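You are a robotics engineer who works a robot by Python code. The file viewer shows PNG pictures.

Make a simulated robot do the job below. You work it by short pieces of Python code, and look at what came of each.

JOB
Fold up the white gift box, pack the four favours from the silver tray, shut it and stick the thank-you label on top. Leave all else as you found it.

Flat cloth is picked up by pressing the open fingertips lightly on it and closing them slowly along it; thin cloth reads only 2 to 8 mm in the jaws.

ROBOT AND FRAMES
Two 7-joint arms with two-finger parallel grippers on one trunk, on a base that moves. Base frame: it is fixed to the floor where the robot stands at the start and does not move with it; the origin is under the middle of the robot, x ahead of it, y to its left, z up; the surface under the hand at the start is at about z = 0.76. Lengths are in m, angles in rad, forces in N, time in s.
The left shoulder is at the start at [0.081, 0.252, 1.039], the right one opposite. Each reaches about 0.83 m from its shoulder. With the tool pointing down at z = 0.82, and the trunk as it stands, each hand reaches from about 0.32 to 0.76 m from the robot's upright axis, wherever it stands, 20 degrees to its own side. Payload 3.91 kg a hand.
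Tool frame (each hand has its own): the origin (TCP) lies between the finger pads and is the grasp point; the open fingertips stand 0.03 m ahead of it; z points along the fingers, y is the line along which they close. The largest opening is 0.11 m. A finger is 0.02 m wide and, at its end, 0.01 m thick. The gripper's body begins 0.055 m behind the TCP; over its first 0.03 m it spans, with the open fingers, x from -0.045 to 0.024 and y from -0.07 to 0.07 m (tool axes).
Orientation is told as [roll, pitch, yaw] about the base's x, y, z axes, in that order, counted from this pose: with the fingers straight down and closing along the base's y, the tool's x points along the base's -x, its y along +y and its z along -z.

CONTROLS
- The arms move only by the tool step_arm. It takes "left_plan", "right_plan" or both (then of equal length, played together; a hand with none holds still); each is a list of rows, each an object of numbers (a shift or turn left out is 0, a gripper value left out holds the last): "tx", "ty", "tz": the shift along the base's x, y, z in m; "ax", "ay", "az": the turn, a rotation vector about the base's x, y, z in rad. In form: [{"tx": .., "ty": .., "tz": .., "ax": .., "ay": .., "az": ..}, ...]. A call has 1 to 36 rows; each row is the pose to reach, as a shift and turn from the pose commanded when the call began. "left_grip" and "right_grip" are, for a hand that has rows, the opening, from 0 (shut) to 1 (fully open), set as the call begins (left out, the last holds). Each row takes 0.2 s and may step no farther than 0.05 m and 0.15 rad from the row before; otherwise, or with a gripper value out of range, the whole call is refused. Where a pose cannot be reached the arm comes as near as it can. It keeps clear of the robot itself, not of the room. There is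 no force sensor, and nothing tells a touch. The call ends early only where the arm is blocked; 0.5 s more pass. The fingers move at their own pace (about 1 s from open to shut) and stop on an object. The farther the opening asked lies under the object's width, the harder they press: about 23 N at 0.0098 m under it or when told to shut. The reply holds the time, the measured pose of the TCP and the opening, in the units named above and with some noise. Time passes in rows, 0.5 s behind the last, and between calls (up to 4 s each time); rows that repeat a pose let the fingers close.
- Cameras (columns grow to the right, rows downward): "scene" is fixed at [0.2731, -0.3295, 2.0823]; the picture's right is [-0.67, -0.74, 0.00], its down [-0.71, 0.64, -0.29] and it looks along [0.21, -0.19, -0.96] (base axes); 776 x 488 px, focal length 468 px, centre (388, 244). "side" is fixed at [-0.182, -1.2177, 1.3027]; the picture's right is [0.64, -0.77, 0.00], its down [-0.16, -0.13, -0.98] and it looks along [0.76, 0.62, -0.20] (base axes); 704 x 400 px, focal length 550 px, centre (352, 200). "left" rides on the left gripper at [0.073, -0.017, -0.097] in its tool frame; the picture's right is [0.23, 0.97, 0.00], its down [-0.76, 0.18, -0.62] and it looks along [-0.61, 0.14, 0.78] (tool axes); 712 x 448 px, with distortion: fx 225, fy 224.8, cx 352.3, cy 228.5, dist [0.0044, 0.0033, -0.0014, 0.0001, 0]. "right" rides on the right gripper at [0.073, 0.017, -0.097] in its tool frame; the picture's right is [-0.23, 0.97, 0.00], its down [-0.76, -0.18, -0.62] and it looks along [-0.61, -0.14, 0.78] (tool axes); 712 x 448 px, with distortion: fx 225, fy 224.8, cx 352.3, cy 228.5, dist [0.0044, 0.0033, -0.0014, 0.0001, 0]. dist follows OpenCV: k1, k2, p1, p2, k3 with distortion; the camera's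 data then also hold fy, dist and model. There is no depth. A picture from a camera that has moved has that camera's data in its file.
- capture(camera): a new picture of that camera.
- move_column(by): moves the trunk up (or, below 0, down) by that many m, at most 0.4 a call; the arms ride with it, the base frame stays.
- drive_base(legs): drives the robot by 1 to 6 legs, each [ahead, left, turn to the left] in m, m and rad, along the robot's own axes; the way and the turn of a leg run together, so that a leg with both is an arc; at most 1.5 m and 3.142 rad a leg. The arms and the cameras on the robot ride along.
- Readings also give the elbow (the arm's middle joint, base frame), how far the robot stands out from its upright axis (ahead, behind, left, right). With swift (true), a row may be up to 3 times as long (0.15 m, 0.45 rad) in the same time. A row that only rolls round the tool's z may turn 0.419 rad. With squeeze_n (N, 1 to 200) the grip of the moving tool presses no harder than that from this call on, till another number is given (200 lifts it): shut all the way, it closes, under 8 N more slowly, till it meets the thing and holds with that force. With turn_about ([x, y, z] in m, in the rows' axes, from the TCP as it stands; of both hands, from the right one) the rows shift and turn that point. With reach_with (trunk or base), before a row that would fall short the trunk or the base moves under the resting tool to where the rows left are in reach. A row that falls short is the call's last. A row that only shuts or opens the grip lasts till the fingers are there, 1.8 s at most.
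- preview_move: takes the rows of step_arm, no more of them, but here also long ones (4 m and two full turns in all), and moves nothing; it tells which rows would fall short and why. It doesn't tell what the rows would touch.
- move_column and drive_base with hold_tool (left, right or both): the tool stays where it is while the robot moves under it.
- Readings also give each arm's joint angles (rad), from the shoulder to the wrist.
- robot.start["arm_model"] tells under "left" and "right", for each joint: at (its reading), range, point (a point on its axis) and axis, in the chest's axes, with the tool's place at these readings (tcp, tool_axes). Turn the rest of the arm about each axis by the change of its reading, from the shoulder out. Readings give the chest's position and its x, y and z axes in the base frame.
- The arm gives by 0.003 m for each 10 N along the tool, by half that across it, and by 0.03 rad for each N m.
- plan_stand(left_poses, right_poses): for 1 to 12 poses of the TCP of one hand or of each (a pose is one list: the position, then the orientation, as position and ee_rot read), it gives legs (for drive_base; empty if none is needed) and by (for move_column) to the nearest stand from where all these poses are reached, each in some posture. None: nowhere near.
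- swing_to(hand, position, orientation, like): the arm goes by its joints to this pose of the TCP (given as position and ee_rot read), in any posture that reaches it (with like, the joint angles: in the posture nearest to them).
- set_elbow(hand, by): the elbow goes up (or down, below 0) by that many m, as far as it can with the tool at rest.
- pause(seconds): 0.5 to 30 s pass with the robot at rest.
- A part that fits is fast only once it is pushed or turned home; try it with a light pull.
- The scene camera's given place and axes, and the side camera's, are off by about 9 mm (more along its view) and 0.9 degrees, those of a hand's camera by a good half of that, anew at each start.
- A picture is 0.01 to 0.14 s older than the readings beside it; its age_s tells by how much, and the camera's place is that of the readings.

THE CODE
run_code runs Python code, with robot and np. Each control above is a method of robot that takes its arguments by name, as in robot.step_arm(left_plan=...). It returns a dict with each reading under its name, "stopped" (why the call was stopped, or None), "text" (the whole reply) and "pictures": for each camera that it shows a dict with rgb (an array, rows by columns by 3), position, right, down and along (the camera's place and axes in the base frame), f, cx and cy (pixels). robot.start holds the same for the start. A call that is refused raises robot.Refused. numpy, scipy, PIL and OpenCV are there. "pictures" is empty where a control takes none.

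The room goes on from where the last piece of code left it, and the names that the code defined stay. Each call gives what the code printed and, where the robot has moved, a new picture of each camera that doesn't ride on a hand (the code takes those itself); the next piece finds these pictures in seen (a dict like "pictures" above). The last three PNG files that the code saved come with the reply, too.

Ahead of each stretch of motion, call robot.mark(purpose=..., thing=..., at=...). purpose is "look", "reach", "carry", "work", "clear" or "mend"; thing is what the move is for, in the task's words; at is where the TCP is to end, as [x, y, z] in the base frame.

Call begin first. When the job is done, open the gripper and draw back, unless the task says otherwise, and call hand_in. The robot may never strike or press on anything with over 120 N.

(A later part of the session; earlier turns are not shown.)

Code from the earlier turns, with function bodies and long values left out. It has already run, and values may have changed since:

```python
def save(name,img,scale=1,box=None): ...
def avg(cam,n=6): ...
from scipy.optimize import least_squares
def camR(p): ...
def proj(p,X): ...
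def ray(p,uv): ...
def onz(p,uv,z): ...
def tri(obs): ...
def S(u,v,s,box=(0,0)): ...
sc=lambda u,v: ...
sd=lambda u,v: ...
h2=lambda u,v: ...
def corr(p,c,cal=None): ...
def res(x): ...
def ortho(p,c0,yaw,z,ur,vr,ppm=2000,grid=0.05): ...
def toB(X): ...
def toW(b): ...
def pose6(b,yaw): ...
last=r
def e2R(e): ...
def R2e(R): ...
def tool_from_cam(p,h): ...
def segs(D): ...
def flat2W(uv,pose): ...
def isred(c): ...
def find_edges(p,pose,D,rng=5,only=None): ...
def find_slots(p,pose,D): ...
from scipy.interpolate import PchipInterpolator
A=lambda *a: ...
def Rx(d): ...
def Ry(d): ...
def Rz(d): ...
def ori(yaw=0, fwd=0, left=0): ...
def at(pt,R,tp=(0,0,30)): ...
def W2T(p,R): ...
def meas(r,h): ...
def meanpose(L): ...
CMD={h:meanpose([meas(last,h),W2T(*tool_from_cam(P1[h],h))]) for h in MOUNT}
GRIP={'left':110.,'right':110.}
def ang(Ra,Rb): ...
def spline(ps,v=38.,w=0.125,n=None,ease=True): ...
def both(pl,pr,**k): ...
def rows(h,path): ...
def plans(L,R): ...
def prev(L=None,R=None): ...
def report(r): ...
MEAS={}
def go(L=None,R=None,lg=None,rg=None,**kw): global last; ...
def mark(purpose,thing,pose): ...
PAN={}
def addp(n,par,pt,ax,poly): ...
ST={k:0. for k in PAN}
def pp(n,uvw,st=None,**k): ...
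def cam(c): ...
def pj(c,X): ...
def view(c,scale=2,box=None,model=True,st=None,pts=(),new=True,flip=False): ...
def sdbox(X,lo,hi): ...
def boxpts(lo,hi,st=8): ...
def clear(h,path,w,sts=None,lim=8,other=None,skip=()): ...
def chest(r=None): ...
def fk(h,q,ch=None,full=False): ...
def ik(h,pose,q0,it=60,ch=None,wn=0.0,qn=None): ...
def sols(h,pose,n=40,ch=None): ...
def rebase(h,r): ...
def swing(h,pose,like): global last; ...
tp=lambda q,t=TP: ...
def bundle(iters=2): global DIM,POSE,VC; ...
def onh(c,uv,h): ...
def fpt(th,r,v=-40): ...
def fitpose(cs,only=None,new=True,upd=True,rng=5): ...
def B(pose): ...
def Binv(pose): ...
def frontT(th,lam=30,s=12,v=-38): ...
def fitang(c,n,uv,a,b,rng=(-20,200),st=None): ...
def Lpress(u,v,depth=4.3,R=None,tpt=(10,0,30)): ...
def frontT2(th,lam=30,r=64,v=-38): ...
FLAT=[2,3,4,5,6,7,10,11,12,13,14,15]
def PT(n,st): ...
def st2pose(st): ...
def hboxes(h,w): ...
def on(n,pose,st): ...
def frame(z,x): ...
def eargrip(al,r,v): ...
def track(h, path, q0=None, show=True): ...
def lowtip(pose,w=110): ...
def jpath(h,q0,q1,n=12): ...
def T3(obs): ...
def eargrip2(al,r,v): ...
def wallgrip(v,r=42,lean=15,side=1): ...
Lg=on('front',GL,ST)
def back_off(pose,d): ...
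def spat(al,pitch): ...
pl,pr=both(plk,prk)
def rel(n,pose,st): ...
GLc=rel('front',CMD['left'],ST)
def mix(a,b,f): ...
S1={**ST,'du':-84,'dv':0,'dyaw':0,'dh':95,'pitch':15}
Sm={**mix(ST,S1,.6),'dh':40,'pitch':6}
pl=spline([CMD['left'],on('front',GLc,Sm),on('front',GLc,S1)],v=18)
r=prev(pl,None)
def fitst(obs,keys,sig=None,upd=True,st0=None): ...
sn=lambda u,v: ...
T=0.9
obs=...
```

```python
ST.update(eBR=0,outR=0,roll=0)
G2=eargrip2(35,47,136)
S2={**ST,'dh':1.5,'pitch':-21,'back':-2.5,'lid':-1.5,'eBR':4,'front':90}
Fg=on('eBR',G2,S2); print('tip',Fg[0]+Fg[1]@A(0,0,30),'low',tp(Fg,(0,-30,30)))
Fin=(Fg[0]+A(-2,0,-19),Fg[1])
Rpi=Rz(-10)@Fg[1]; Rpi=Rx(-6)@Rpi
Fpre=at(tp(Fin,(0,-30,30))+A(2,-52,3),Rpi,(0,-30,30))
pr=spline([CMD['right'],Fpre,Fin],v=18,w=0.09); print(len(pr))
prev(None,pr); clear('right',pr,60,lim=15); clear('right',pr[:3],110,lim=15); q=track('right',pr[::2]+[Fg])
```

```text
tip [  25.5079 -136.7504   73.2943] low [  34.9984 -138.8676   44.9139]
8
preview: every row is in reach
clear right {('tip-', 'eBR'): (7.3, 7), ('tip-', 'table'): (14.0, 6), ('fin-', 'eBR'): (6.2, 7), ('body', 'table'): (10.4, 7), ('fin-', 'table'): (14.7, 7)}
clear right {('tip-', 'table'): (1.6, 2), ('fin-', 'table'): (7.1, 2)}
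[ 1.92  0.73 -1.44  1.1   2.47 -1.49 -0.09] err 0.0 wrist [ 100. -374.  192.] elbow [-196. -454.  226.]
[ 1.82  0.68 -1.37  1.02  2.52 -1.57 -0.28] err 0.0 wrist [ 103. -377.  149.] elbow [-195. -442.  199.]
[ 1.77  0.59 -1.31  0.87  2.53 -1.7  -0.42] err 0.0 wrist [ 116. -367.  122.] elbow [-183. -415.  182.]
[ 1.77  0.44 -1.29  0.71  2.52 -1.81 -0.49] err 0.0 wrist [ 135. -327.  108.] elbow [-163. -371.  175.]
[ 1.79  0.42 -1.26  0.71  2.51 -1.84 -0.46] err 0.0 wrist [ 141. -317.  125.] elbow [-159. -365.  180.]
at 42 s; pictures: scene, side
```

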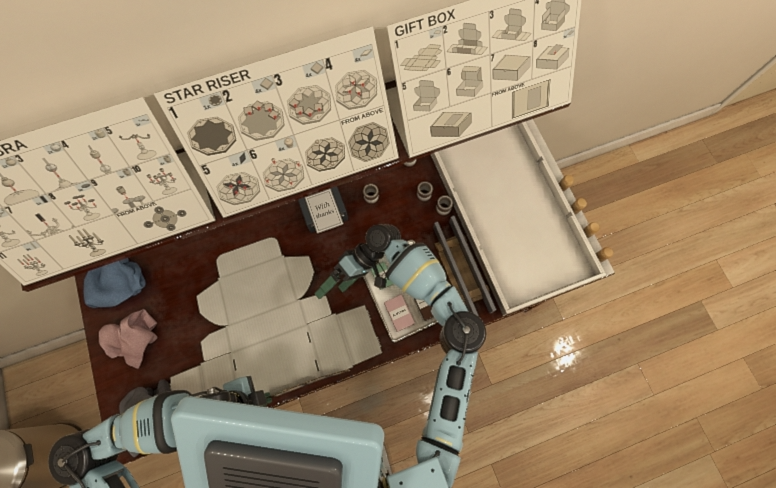

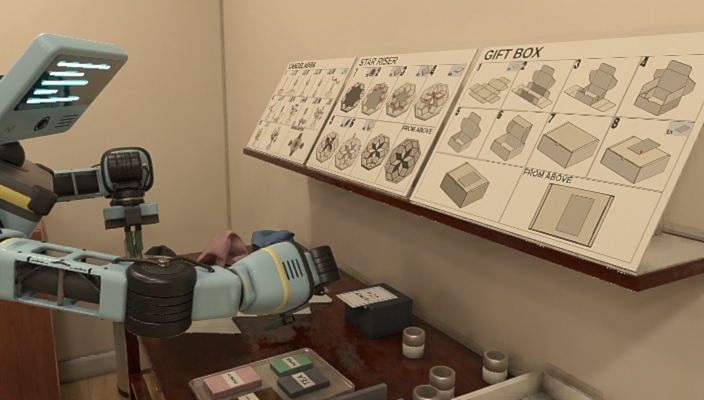

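```python
Fin=(Fg[0]+A(-2,0,-17),Fg[1]); Fpre=at(tp(Fin,(0,-30,30))+A(2,-52,4),Rpi,(0,-30,30))
pr=spline([CMD['right'],Fpre,Fin],v=16,w=0.08)
S3={**S1,'dh':1.8,'pitch':-2,'front':74.5}
pl2=spline([CMD['left'],on('front',GLc,S3)],v=18); pr2=spline([Fin,Fg],n=len(pl2))
PL=[CMD['left']]*len(pr)+pl2; PR=pr+pr2
r=prev(PL,PR)
if 'every row' in r['text']:
    mark('reach','white gift box: back ear',Fin); go(None,pr,rg=60)
    save('r.png',view('right'))
```

```text
preview: every row is in reach
t 44.3 stopped None chest [0.1499, -0.0001, 1.052]
["right joints allow a turn about the tool's z of: [3.491, -2.618]"]
l tip [-161.    26.8  137.7] err [-0.3 -0.3  0.7] rot [-0.06 -0.3  -0.28] w 2.8 q [2.087, 0.496, -1.265, 2.222, 1.634, -1.567, 0.162]
r tip [  23.8 -136.7   56.2] err [ 0.2 -0.   0. ] rot [-0.13 -0.04 -0.22] w 60.2 q [1.784, 0.421, -1.309, 0.705, 2.539, -1.82, -0.492]
at 44 s; pictures: scene, side, r.png
```

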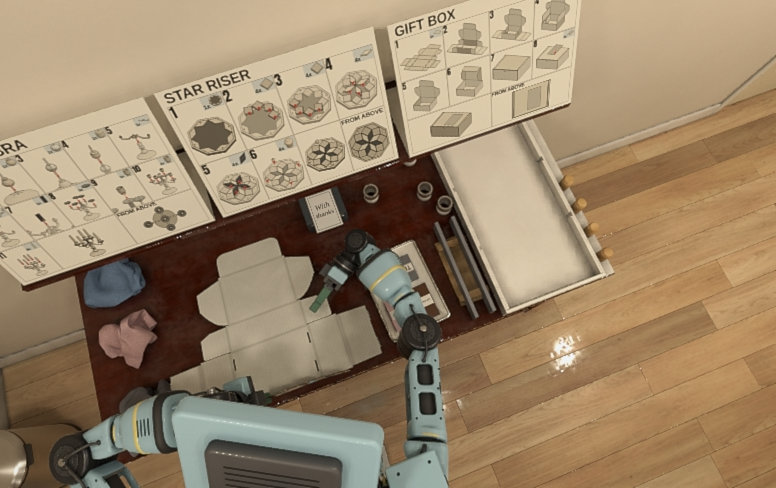

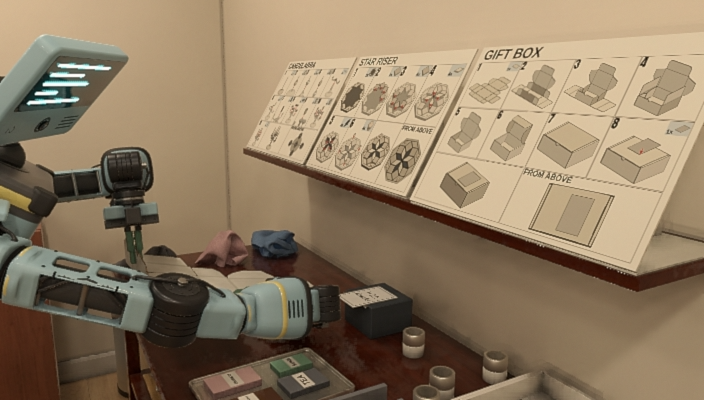

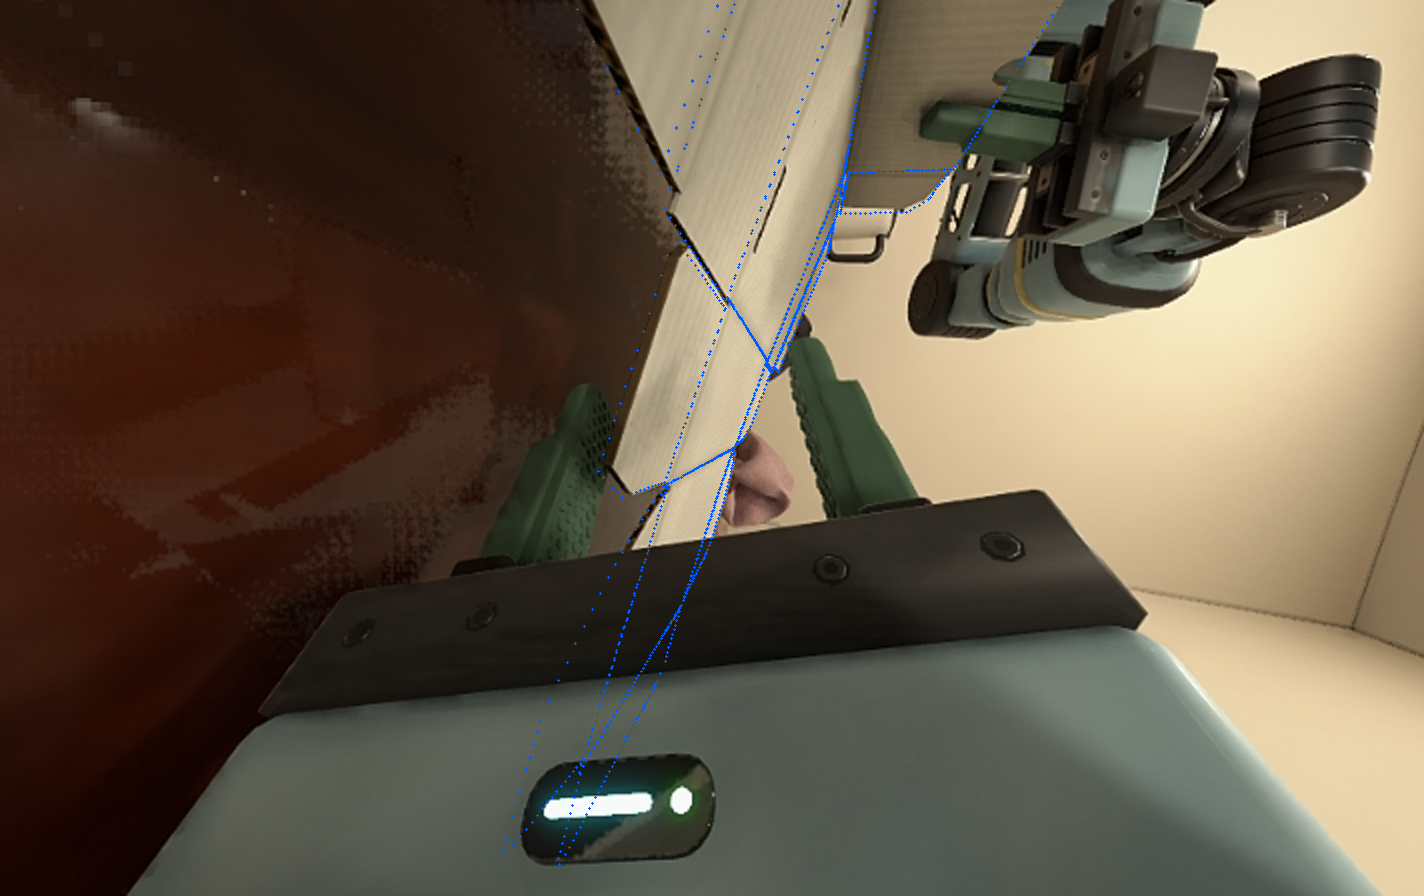

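```python
mark('carry','white gift box',pl2[-1]); go(pl2,pr2)
ST.update(S2); ST.update(pitch=-15,front=87.5,eBR=4)
save('a.png',view('right'))
```

```text
t 46.0 stopped None chest [0.1499, 0.0001, 1.0554]
["left joints allow a turn about the tool's z of: [4.014, -2.967]", "right joints allow a turn about the tool's z of: [3.491, -2.618]"]
l tip [-172.8   26.6   42.8] err [ 0.3 -0.5  0.9] rot [-0.07 -0.17 -0.15] w 2.8 q [1.937, 0.49, -1.541, 2.456, 1.014, -1.534, 0.34]
r tip [  25.1 -136.4   73.2] err [-0.5  0.3 -0. ] rot [-0.19  0.09 -0.33] w 60.6 q [1.796, 0.433, -1.295, 0.731, 2.543, -1.817, -0.459]
at 46 s; pictures: scene, side, a.png
```

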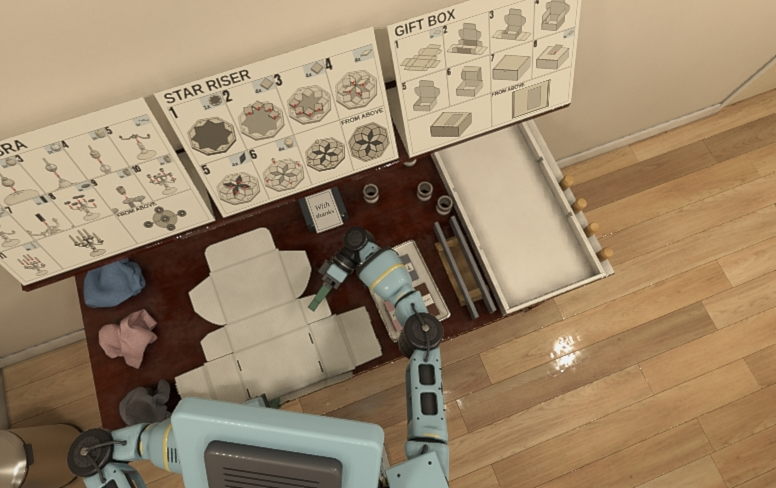

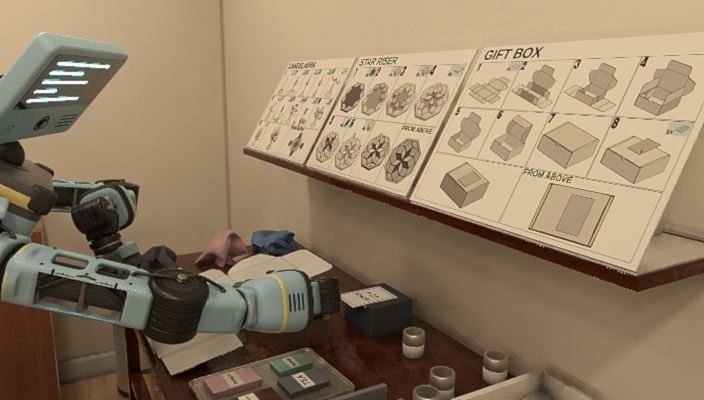

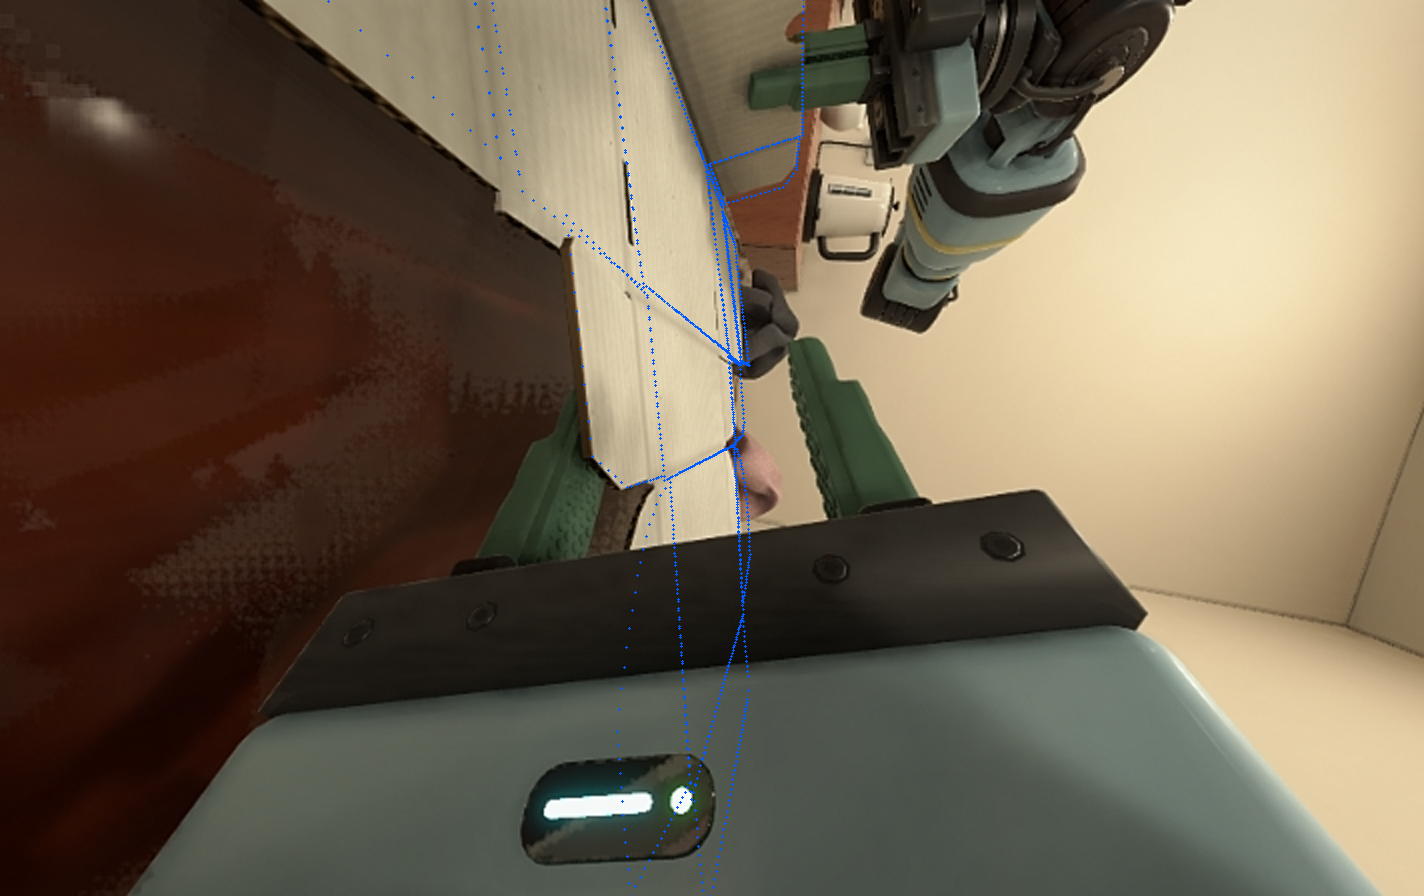

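```python
mark('reach','white gift box: back ear',Fg); go(None,[CMD['right']],rg=0)
ST.update(S2)
l0=CMD['left']; Lwait=at((-130,270,150),ori(-90,8,-15))
pl=[l0]*2+spline([l0,back_off((l0[0]+A(8,0,0),l0[1]),52),at((-160,130,125),ori(-90,12,-15)),Lwait])
prev(pl,None); clear('left',pl,40,lim=10)
mark('clear','white gift box: front wall',Lwait); go(pl,None,lg=40)
ST['front']=74.5
save('a.png',view('right')); save('s.png',view('scene',4,(150,190,430,430))); save('l.png',view('left'))
```

```text
t 47.0 stopped None chest [0.1499, 0.0001, 1.0554]
["right joints allow a turn about the tool's z of: [3.491, -2.618]"]
l tip [-172.9   26.6   42.7] err [ 0.2 -0.4  0.9] rot [-0.13 -0.01 -0.14] w 2.8 q [1.937, 0.492, -1.539, 2.454, 1.021, -1.534, 0.339]
r tip [  25.  -136.6   73.1] err [-0.4  0.2 -0.2] rot [-0.03 -0.09  0.12] w 2.3 q [1.799, 0.422, -1.293, 0.712, 2.539, -1.831, -0.468]
preview: every row is in reach
clear left {}
t 48.9 stopped None chest [0.1497, 0.0001, 1.0542]
['left hand out of reach, approached as far as the arm can: row 5 (row 5: joint 4 at its end (1 is at the shoulder); short by 0.011 m and 0.0 rad)', "left joints allow a turn about the tool's z of: [3.316, -2.793]"]
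l tip [-176.2   57.4  104.1] err [ -50.1 -212.6  -46.7] rot [-0.03 -7.85 -0.02] w 39.7 q [2.065, 0.593, -1.377, 2.513, 1.297, -1.555, 0.3]
r tip [  25.  -136.5   73.1] err [-0.5  0.2 -0.2] rot [ 0.04 -0.02  0.12] w 2.3 q [1.803, 0.428, -1.292, 0.724, 2.543, -1.827, -0.459]
at 49 s; pictures: scene, side, a.png, s.png, l.png
```

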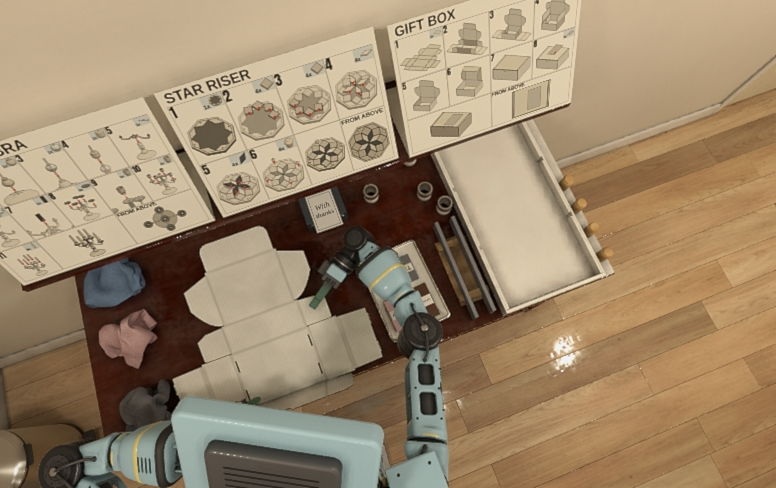

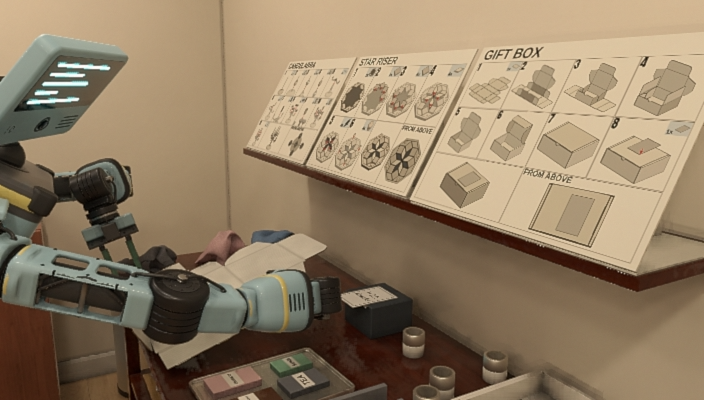

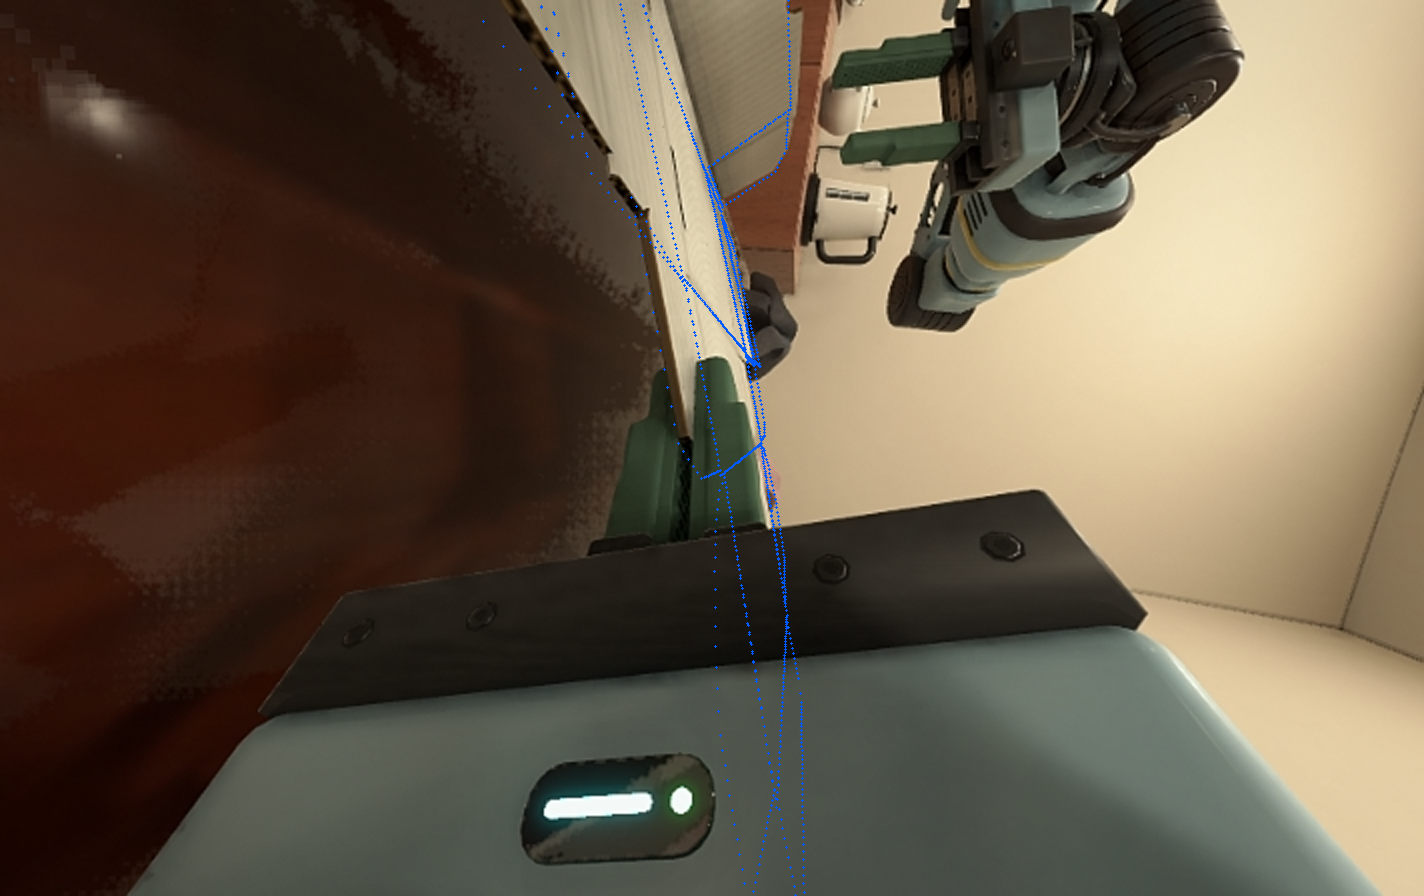

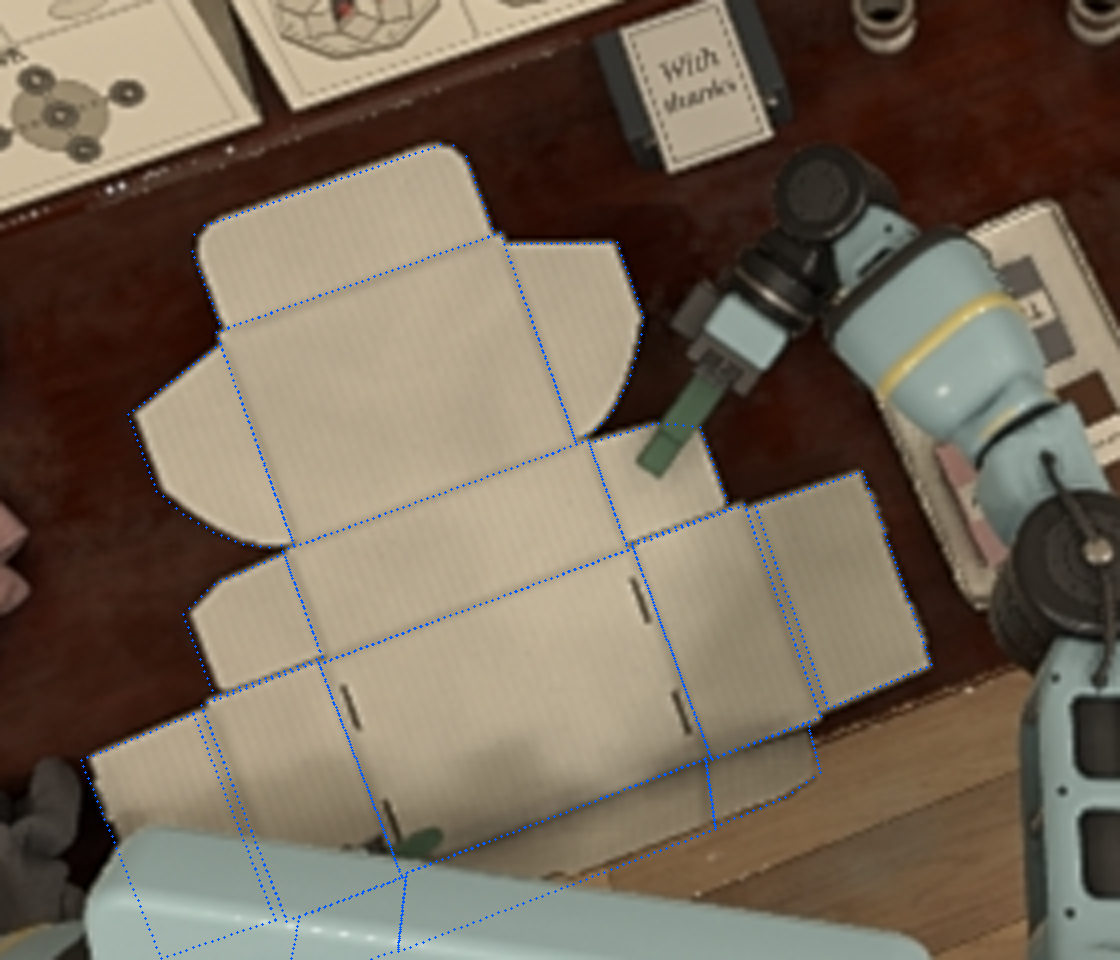

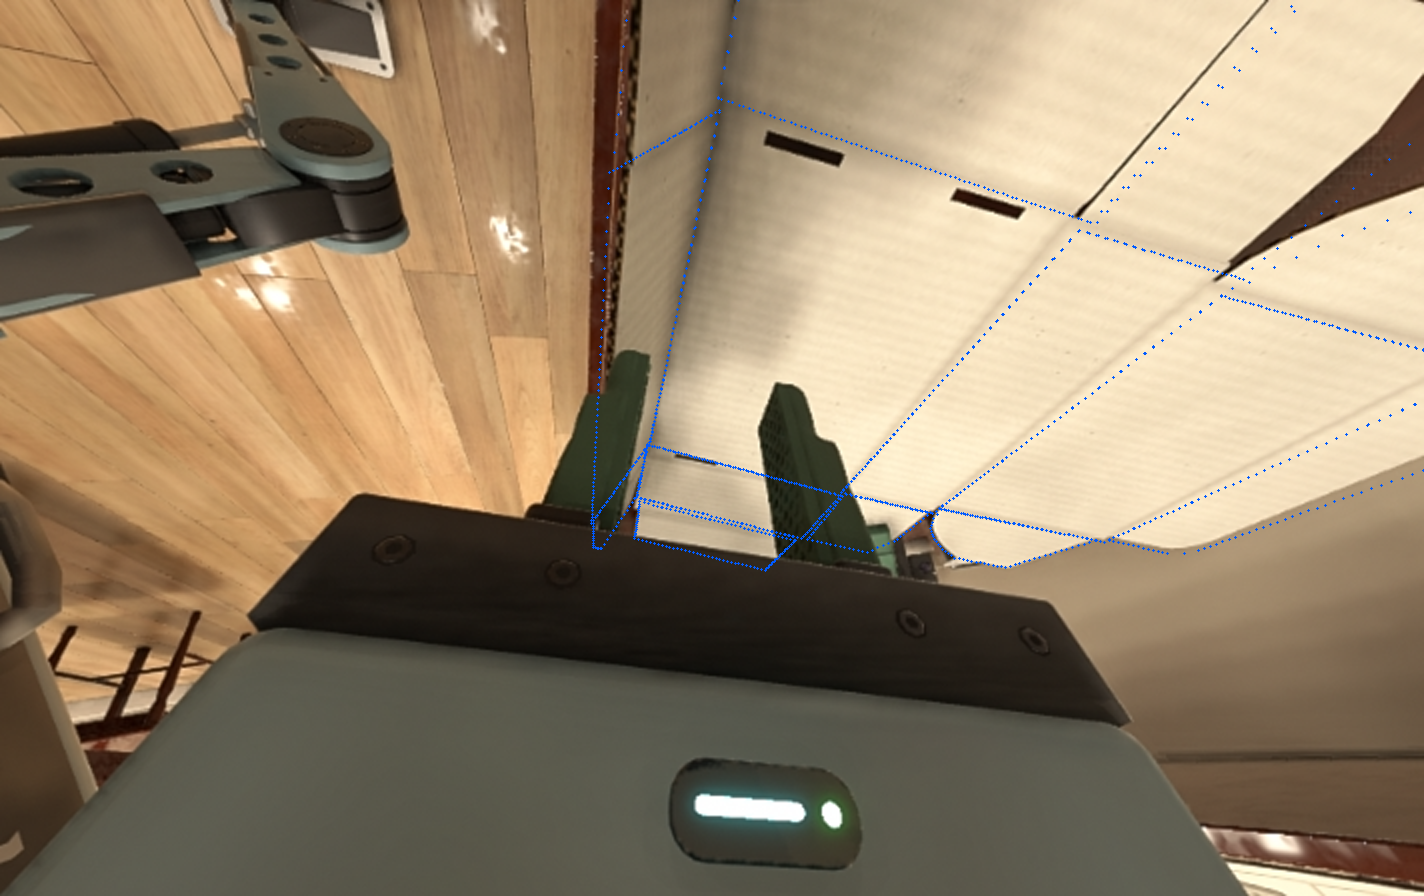

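```python
CMD['left']=MEAS['left']
def go(L=None,R=None,lg=None,rg=None,**kw):
    global last
    k=plans(L,R)
    if lg is not None: k['left_grip']=lg/110.; GRIP['left']=lg
    if rg is not None: k['right_grip']=rg/110.; GRIP['right']=rg
    r=robot.step_arm(**k,**kw); last=r
    if L: CMD['left']=L[-1]
    if R: CMD['right']=R[-1]
    print('t',r['t'],'stopped',r['stopped'])
    extra=[l for l in r['text'].split('\n') if not l.startswith(('t:','left_','right_','trunk travel','robot x','stands out','chest ')) and 'joints allow' not in l]
    report(r)
    if extra or r['stopped']:
        print('!!',extra); raise RuntimeError('call ended short: rebase CMD')
    return r
def stpath(keys,n_per=None,step=8.0,key='back'):
    x=np.array([k[key] for k in keys]); sg=np.sign(x[-1]-x[0]); N=int(np.ceil(abs(x[-1]-x[0])/step))+1
    wt=np.ones(N); wt[0]=.6; wt[-1]=.4; xs=x[0]+np.cumsum(wt)/wt.sum()*(x[-1]-x[0])
    F={k:PchipInterpolator(sg*x,[s[k] for s in keys]) for k in keys[0]}
    return [{k:float(F[k](sg*v)) for k in F} for v in xs]
mk=lambda p,b,e,**k:{**ST,'pitch':p,'back':b,'eBR':e,'lid':0,**k}
KS=[mk(-21,-2.5,4),mk(-12,20,3),mk(-5,50,1),mk(-4,80,0),mk(-7,110,0),mk(-13,141,-3)]
sts=stpath(KS,step=7.0); prr=[on('eBR',G2,s) for s in sts]; print(len(prr),[round(s['back']) for s in sts])
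Lwait=at((-95,275,150),ori(-90,0,-12))
pl=spline([CMD['left'],at((-130,150,135),ori(-90,4,-14)),Lwait])
print(len(pl)); prev(pl,prr); clear('right',prr,2,sts,lim=15,skip=['eBR']); clear('left',(pl+[pl[-1]]*30)[:len(sts)],40,sts,lim=30)
q=track('right',prr[::3]+[prr[-1]]); q=track('left',pl[::2])
for g in prr[8::3]+[prr[-1]]:
    X=boxpts(*hboxes('right',2)['cam'],200)@g[1].T+g[0]; print('   cam',np.round(X.min(0)),np.round(X.max(0)))
```

```text
22 [2, 8, 15, 22, 29, 36, 43, 49, 56, 63, 70, 77, 84, 90, 97, 104, 111, 118, 125, 131, 138, 141]
8
preview: every row is in reach
clear right {('body', 'inR'): (4.5, 21), ('cam', 'inR'): (12.0, 21)}
clear left {}
[ 1.79  0.43 -1.26  0.73  2.51 -1.82 -0.49] err 0.0 wrist [ 140. -317.  126.] elbow [-159. -368.  180.]
[ 1.77  0.5  -1.24  0.88  2.42 -1.69 -0.63] err 0.0 wrist [ 127. -317.  136.] elbow [-170. -390.  178.]
[ 1.74  0.61 -1.21  1.11  2.33 -1.53 -0.78] err 0.0 wrist [ 101. -317.  150.] elbow [-188. -422.  176.]
[ 1.7   0.75 -1.18  1.41  2.22 -1.31 -0.91] err 0.0 wrist [  56. -317.  174.] elbow [-217. -461.  178.]
[ 1.63  0.89 -1.14  1.7   2.07 -1.06 -1.04] err 0.0 wrist [  -2. -317.  185.] elbow [-253. -497.  179.]
[ 1.53  1.04 -1.12  1.97  1.87 -0.75 -1.18] err 0.0 wrist [ -70. -317.  181.] elbow [-295. -528.  182.]
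[ 1.39  1.15 -1.12  2.15  1.62 -0.42 -1.35] err 0.0 wrist [-129. -317.  153.] elbow [-333. -546.  181.]
[ 1.27  1.19 -1.14  2.22  1.34 -0.17 -1.48] err 0.0 wrist [-163. -316.  122.] elbow [-354. -553.  176.]
[ 1.27  1.19 -1.14  2.22  1.34 -0.17 -1.48] err 0.0 wrist [-163. -316.  122.] elbow [-354. -553.  176.]
[ 2.08  0.67 -1.36  2.48  1.38 -1.52  0.21] err 0.0 wrist [-217.  130.  318.] elbow [-168.  431.  270.]
[ 2.11  0.87 -1.3   2.34  1.64 -1.51 -0.1 ] err 0.0 wrist [-158.  188.  344.] elbow [-211.  485.  281.]
[ 2.12  1.03 -1.28  2.23  1.77 -1.56 -0.35] err 0.0 wrist [-121.  250.  357.] elbow [-252.  521.  286.]
[ 2.14  1.15 -1.28  2.12  1.82 -1.62 -0.56] err 0.0 wrist [-99. 309. 365.] elbow [-286.  542.  289.]
   cam [ -28. -324.   41.] [  35. -265.  112.]
   cam [ -40. -324.   43.] [   8. -265.  107.]
   cam [ -65. -323.   38.] [ -13. -265.  104.]
   cam [ -92. -324.   28.] [ -26. -265.   98.]
   cam [-105. -325.   25.] [ -34. -265.   89.]
   cam [-105. -325.   25.] [ -35. -265.   87.]
at 49 s; pictures: scene, side
```

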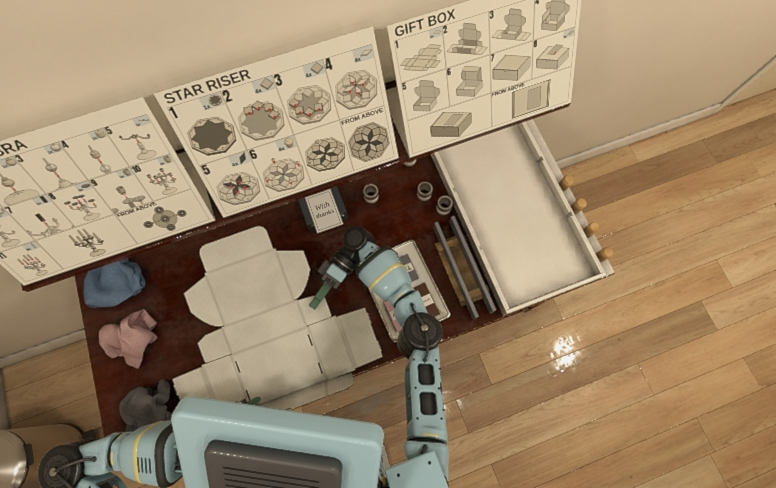

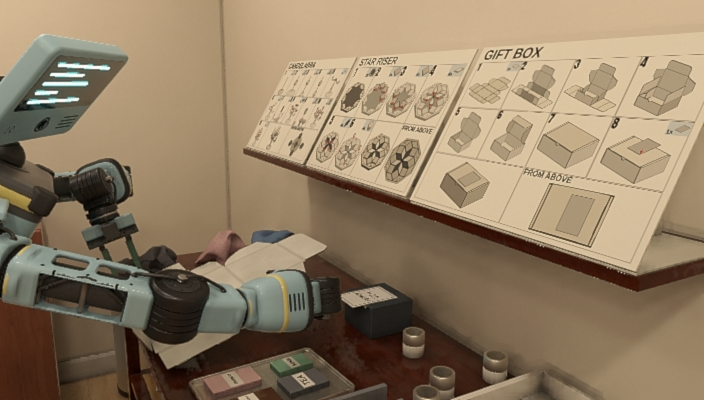

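```python
KS=[mk(-21,-2.5,4),mk(-12,20,3),mk(-5,50,1),mk(-4,80,0),mk(-8,110,0),mk(-15,141,-3)]
sts=stpath(KS,step=7.0); prr=[on('eBR',G2,s) for s in sts]
mark('work','white gift box: back wall',prr[-1]); go(pl,prr[:15])
ST.update(sts[14])
save('a.png',view('right')); save('s.png',view('scene',4,(150,190,430,430))); save('l.png',view('left'))
```

```text
t 52.4 stopped None
l tip [-94.9 274.1 148.4] err [ 0.1 -0.8 -1.7] rot [-0.19 -0.02 -0.11] w 39.7 q [2.037, 1.166, -1.175, 2.103, 1.803, -1.669, -0.595]
r tip [ -21.  -136.3   62.8] err [-1.3  0.4  0.2] rot [0.08 0.08 0.05] w 2.3 q [1.562, 0.995, -1.115, 1.892, 1.939, -0.853, -1.127]
at 52 s; pictures: scene, side, a.png, s.png, l.png
```

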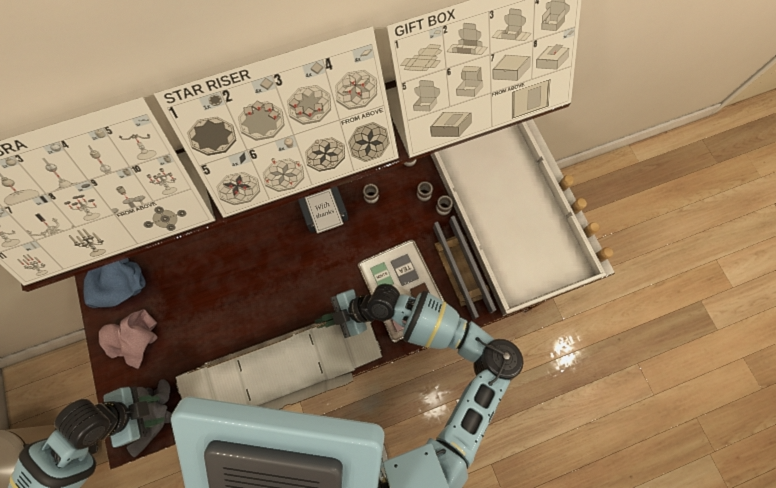

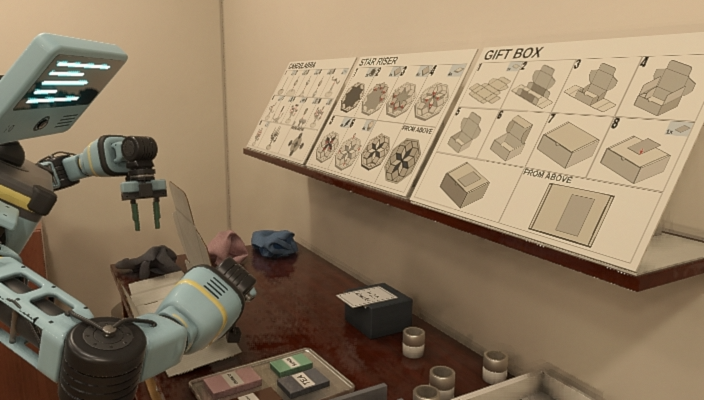

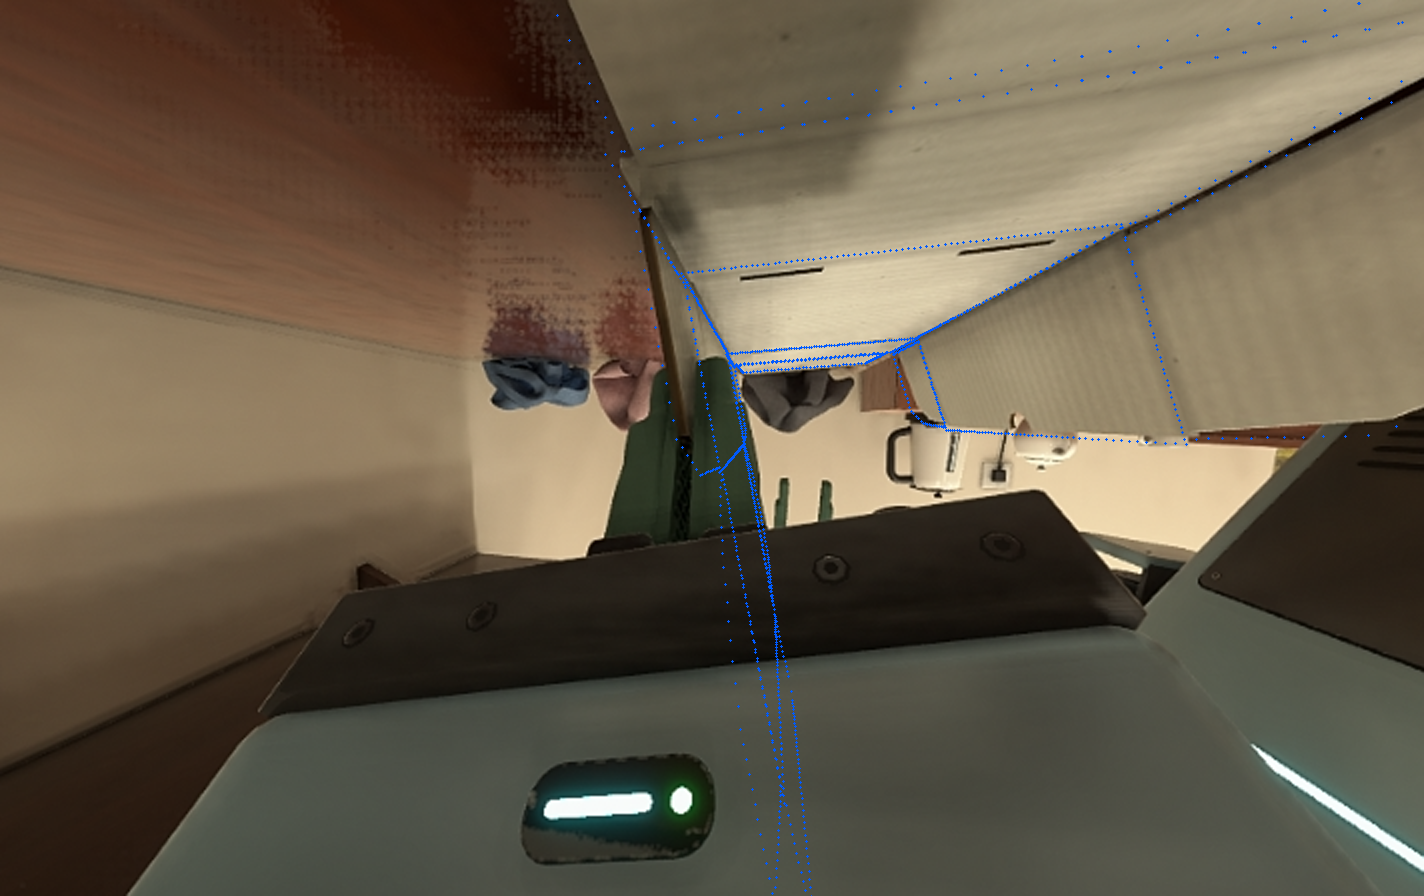

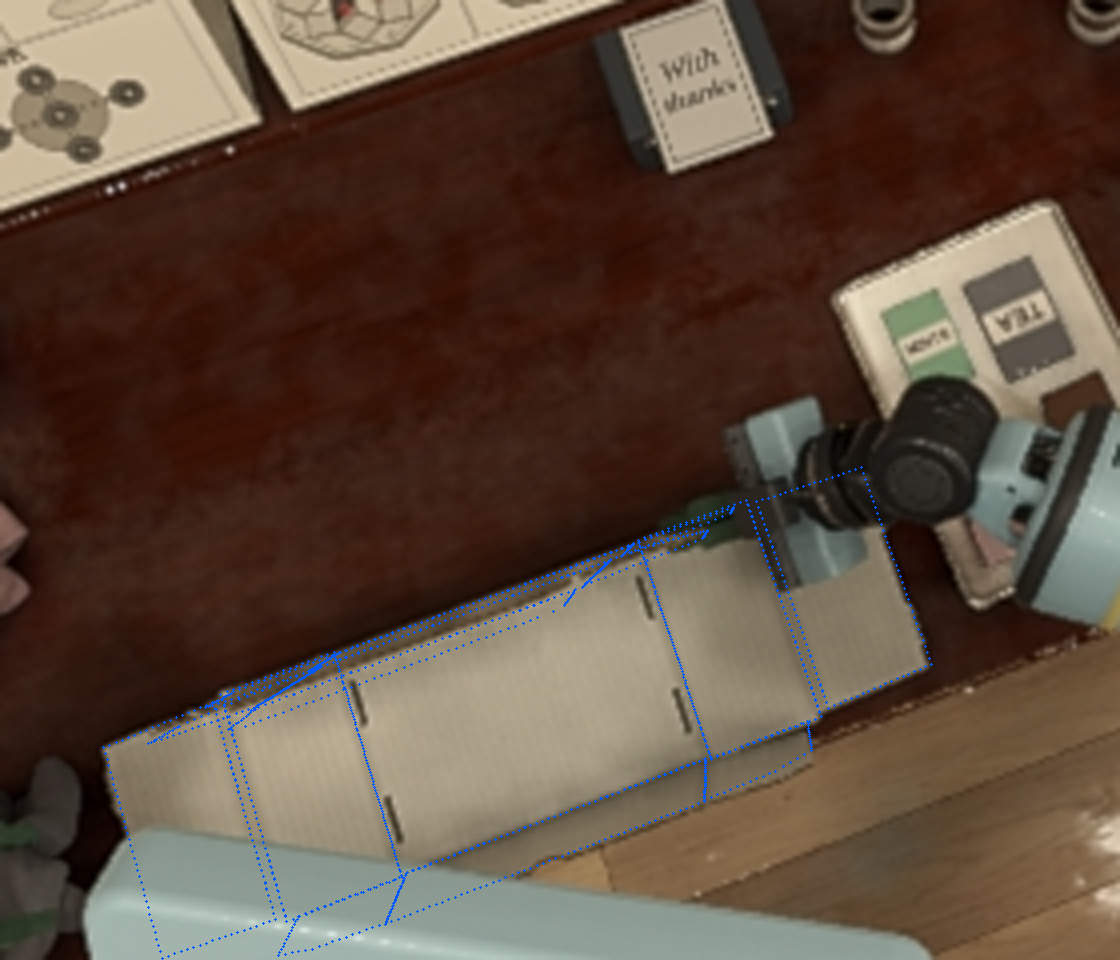

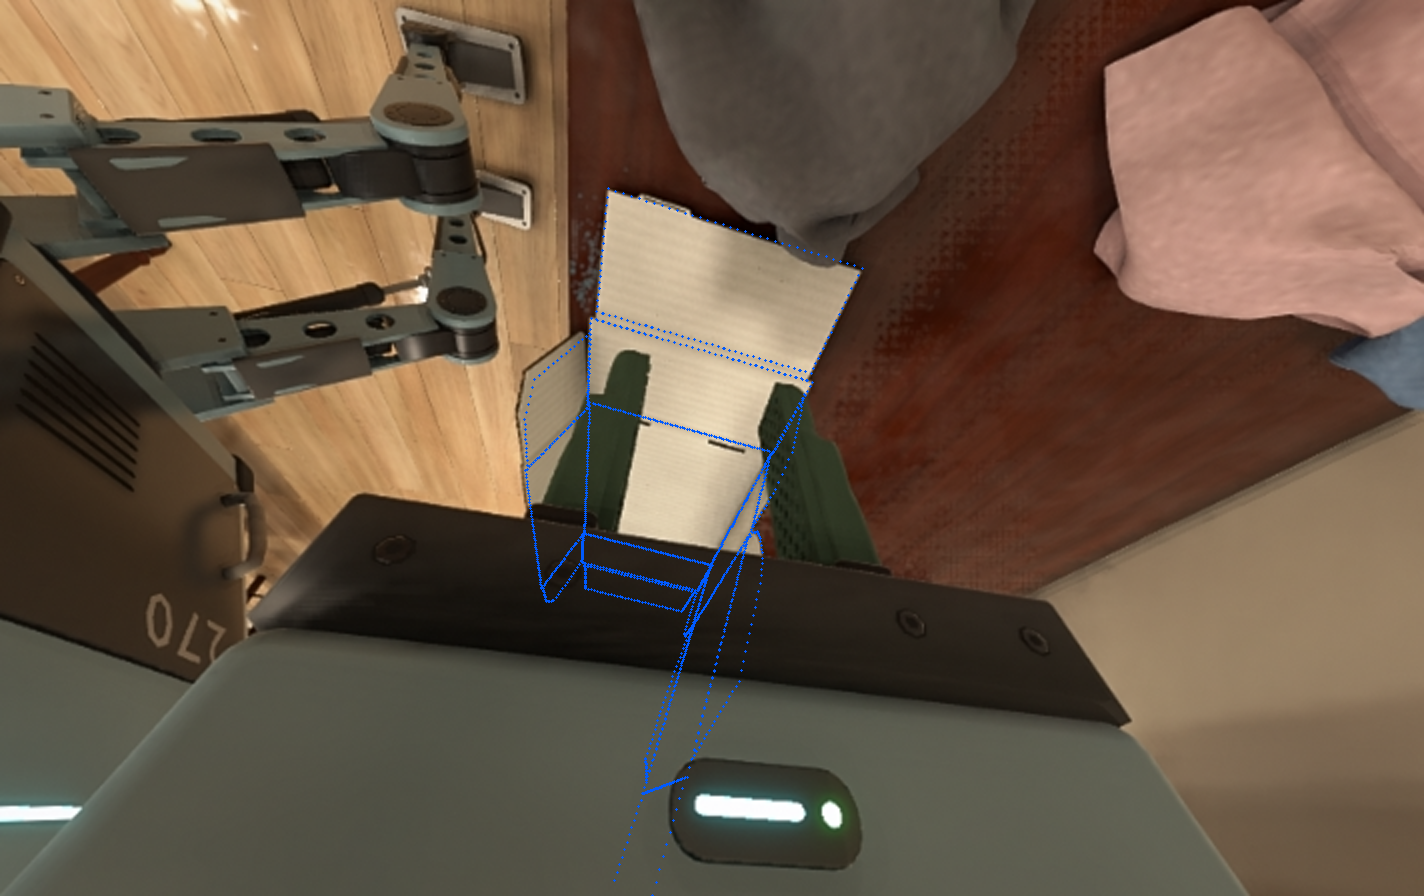

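```python
go(None,prr[15:]+[prr[-1]]*2)
ST.update(sts[-1])
save('l.png',view('left')); save('s.png',view('side',4,(60,150,330,400)))
KB=[mk(-15,141,-3),mk(-8,110,0,du=-78),mk(-3,88,0,du=-64),mk(0,74,0,du=-56,dh=1.2)]
stb=stpath(KB,step=7.0); prb=[on('eBR',G2,s) for s in stb]
prev(None,prb); go(None,prb)
ST.update(stb[-1]); save('a.png',view('right'))
```

```text
Traceback (most recent call last):
  File "code46", line 2, in <module>
    go(None,prr[15:]+[prr[-1]]*2)
    ~~^^^^^^^^^^^^^^^^^^^^^^^^^^^
  File "code44", line 8, in go
    r=robot.step_arm(**k,**kw); last=r
Refused: row 6 steps farther than a row can; nothing moved
at 52 s; pictures: scene, side
```

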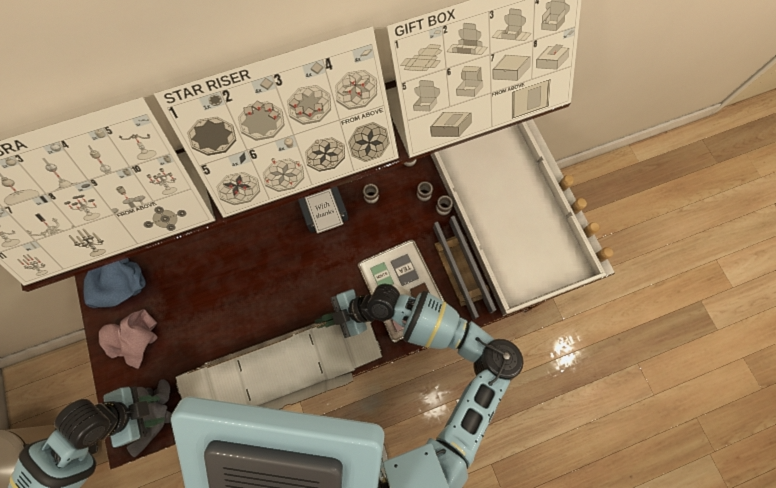

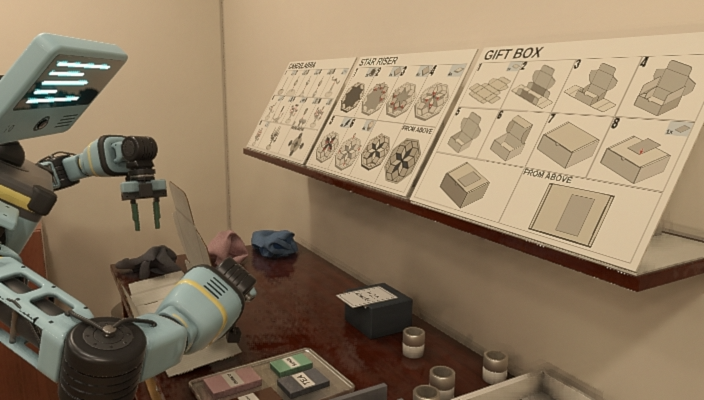

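```python
sts2=stpath([sts[14],mk(-8,110,0),mk(-15,141,-3)],step=6.0); p2=[on('eBR',G2,s) for s in sts2]
go(None,p2+[p2[-1]])
ST.update(sts2[-1])
save('l.png',view('left')); save('s.png',view('side',4,(60,150,330,400))); save('a.png',view('right'))
```

```text
t 54.5 stopped None
l tip [-94.8 274.2 148.3] err [ 0.2 -0.7 -1.7] rot [-0.18 -0.02 -0.11] w 39.7 q [2.054, 1.169, -1.203, 2.103, 1.805, -1.656, -0.599]
r tip [ -56.4 -136.8   64.9] err [-0.6 -0.3  3.2] rot [0.44 0.61 0.07] w 2.4 q [1.279, 1.201, -1.157, 2.227, 1.332, -0.134, -1.484]
at 55 s; pictures: scene, side, l.png, s.png, a.png
```

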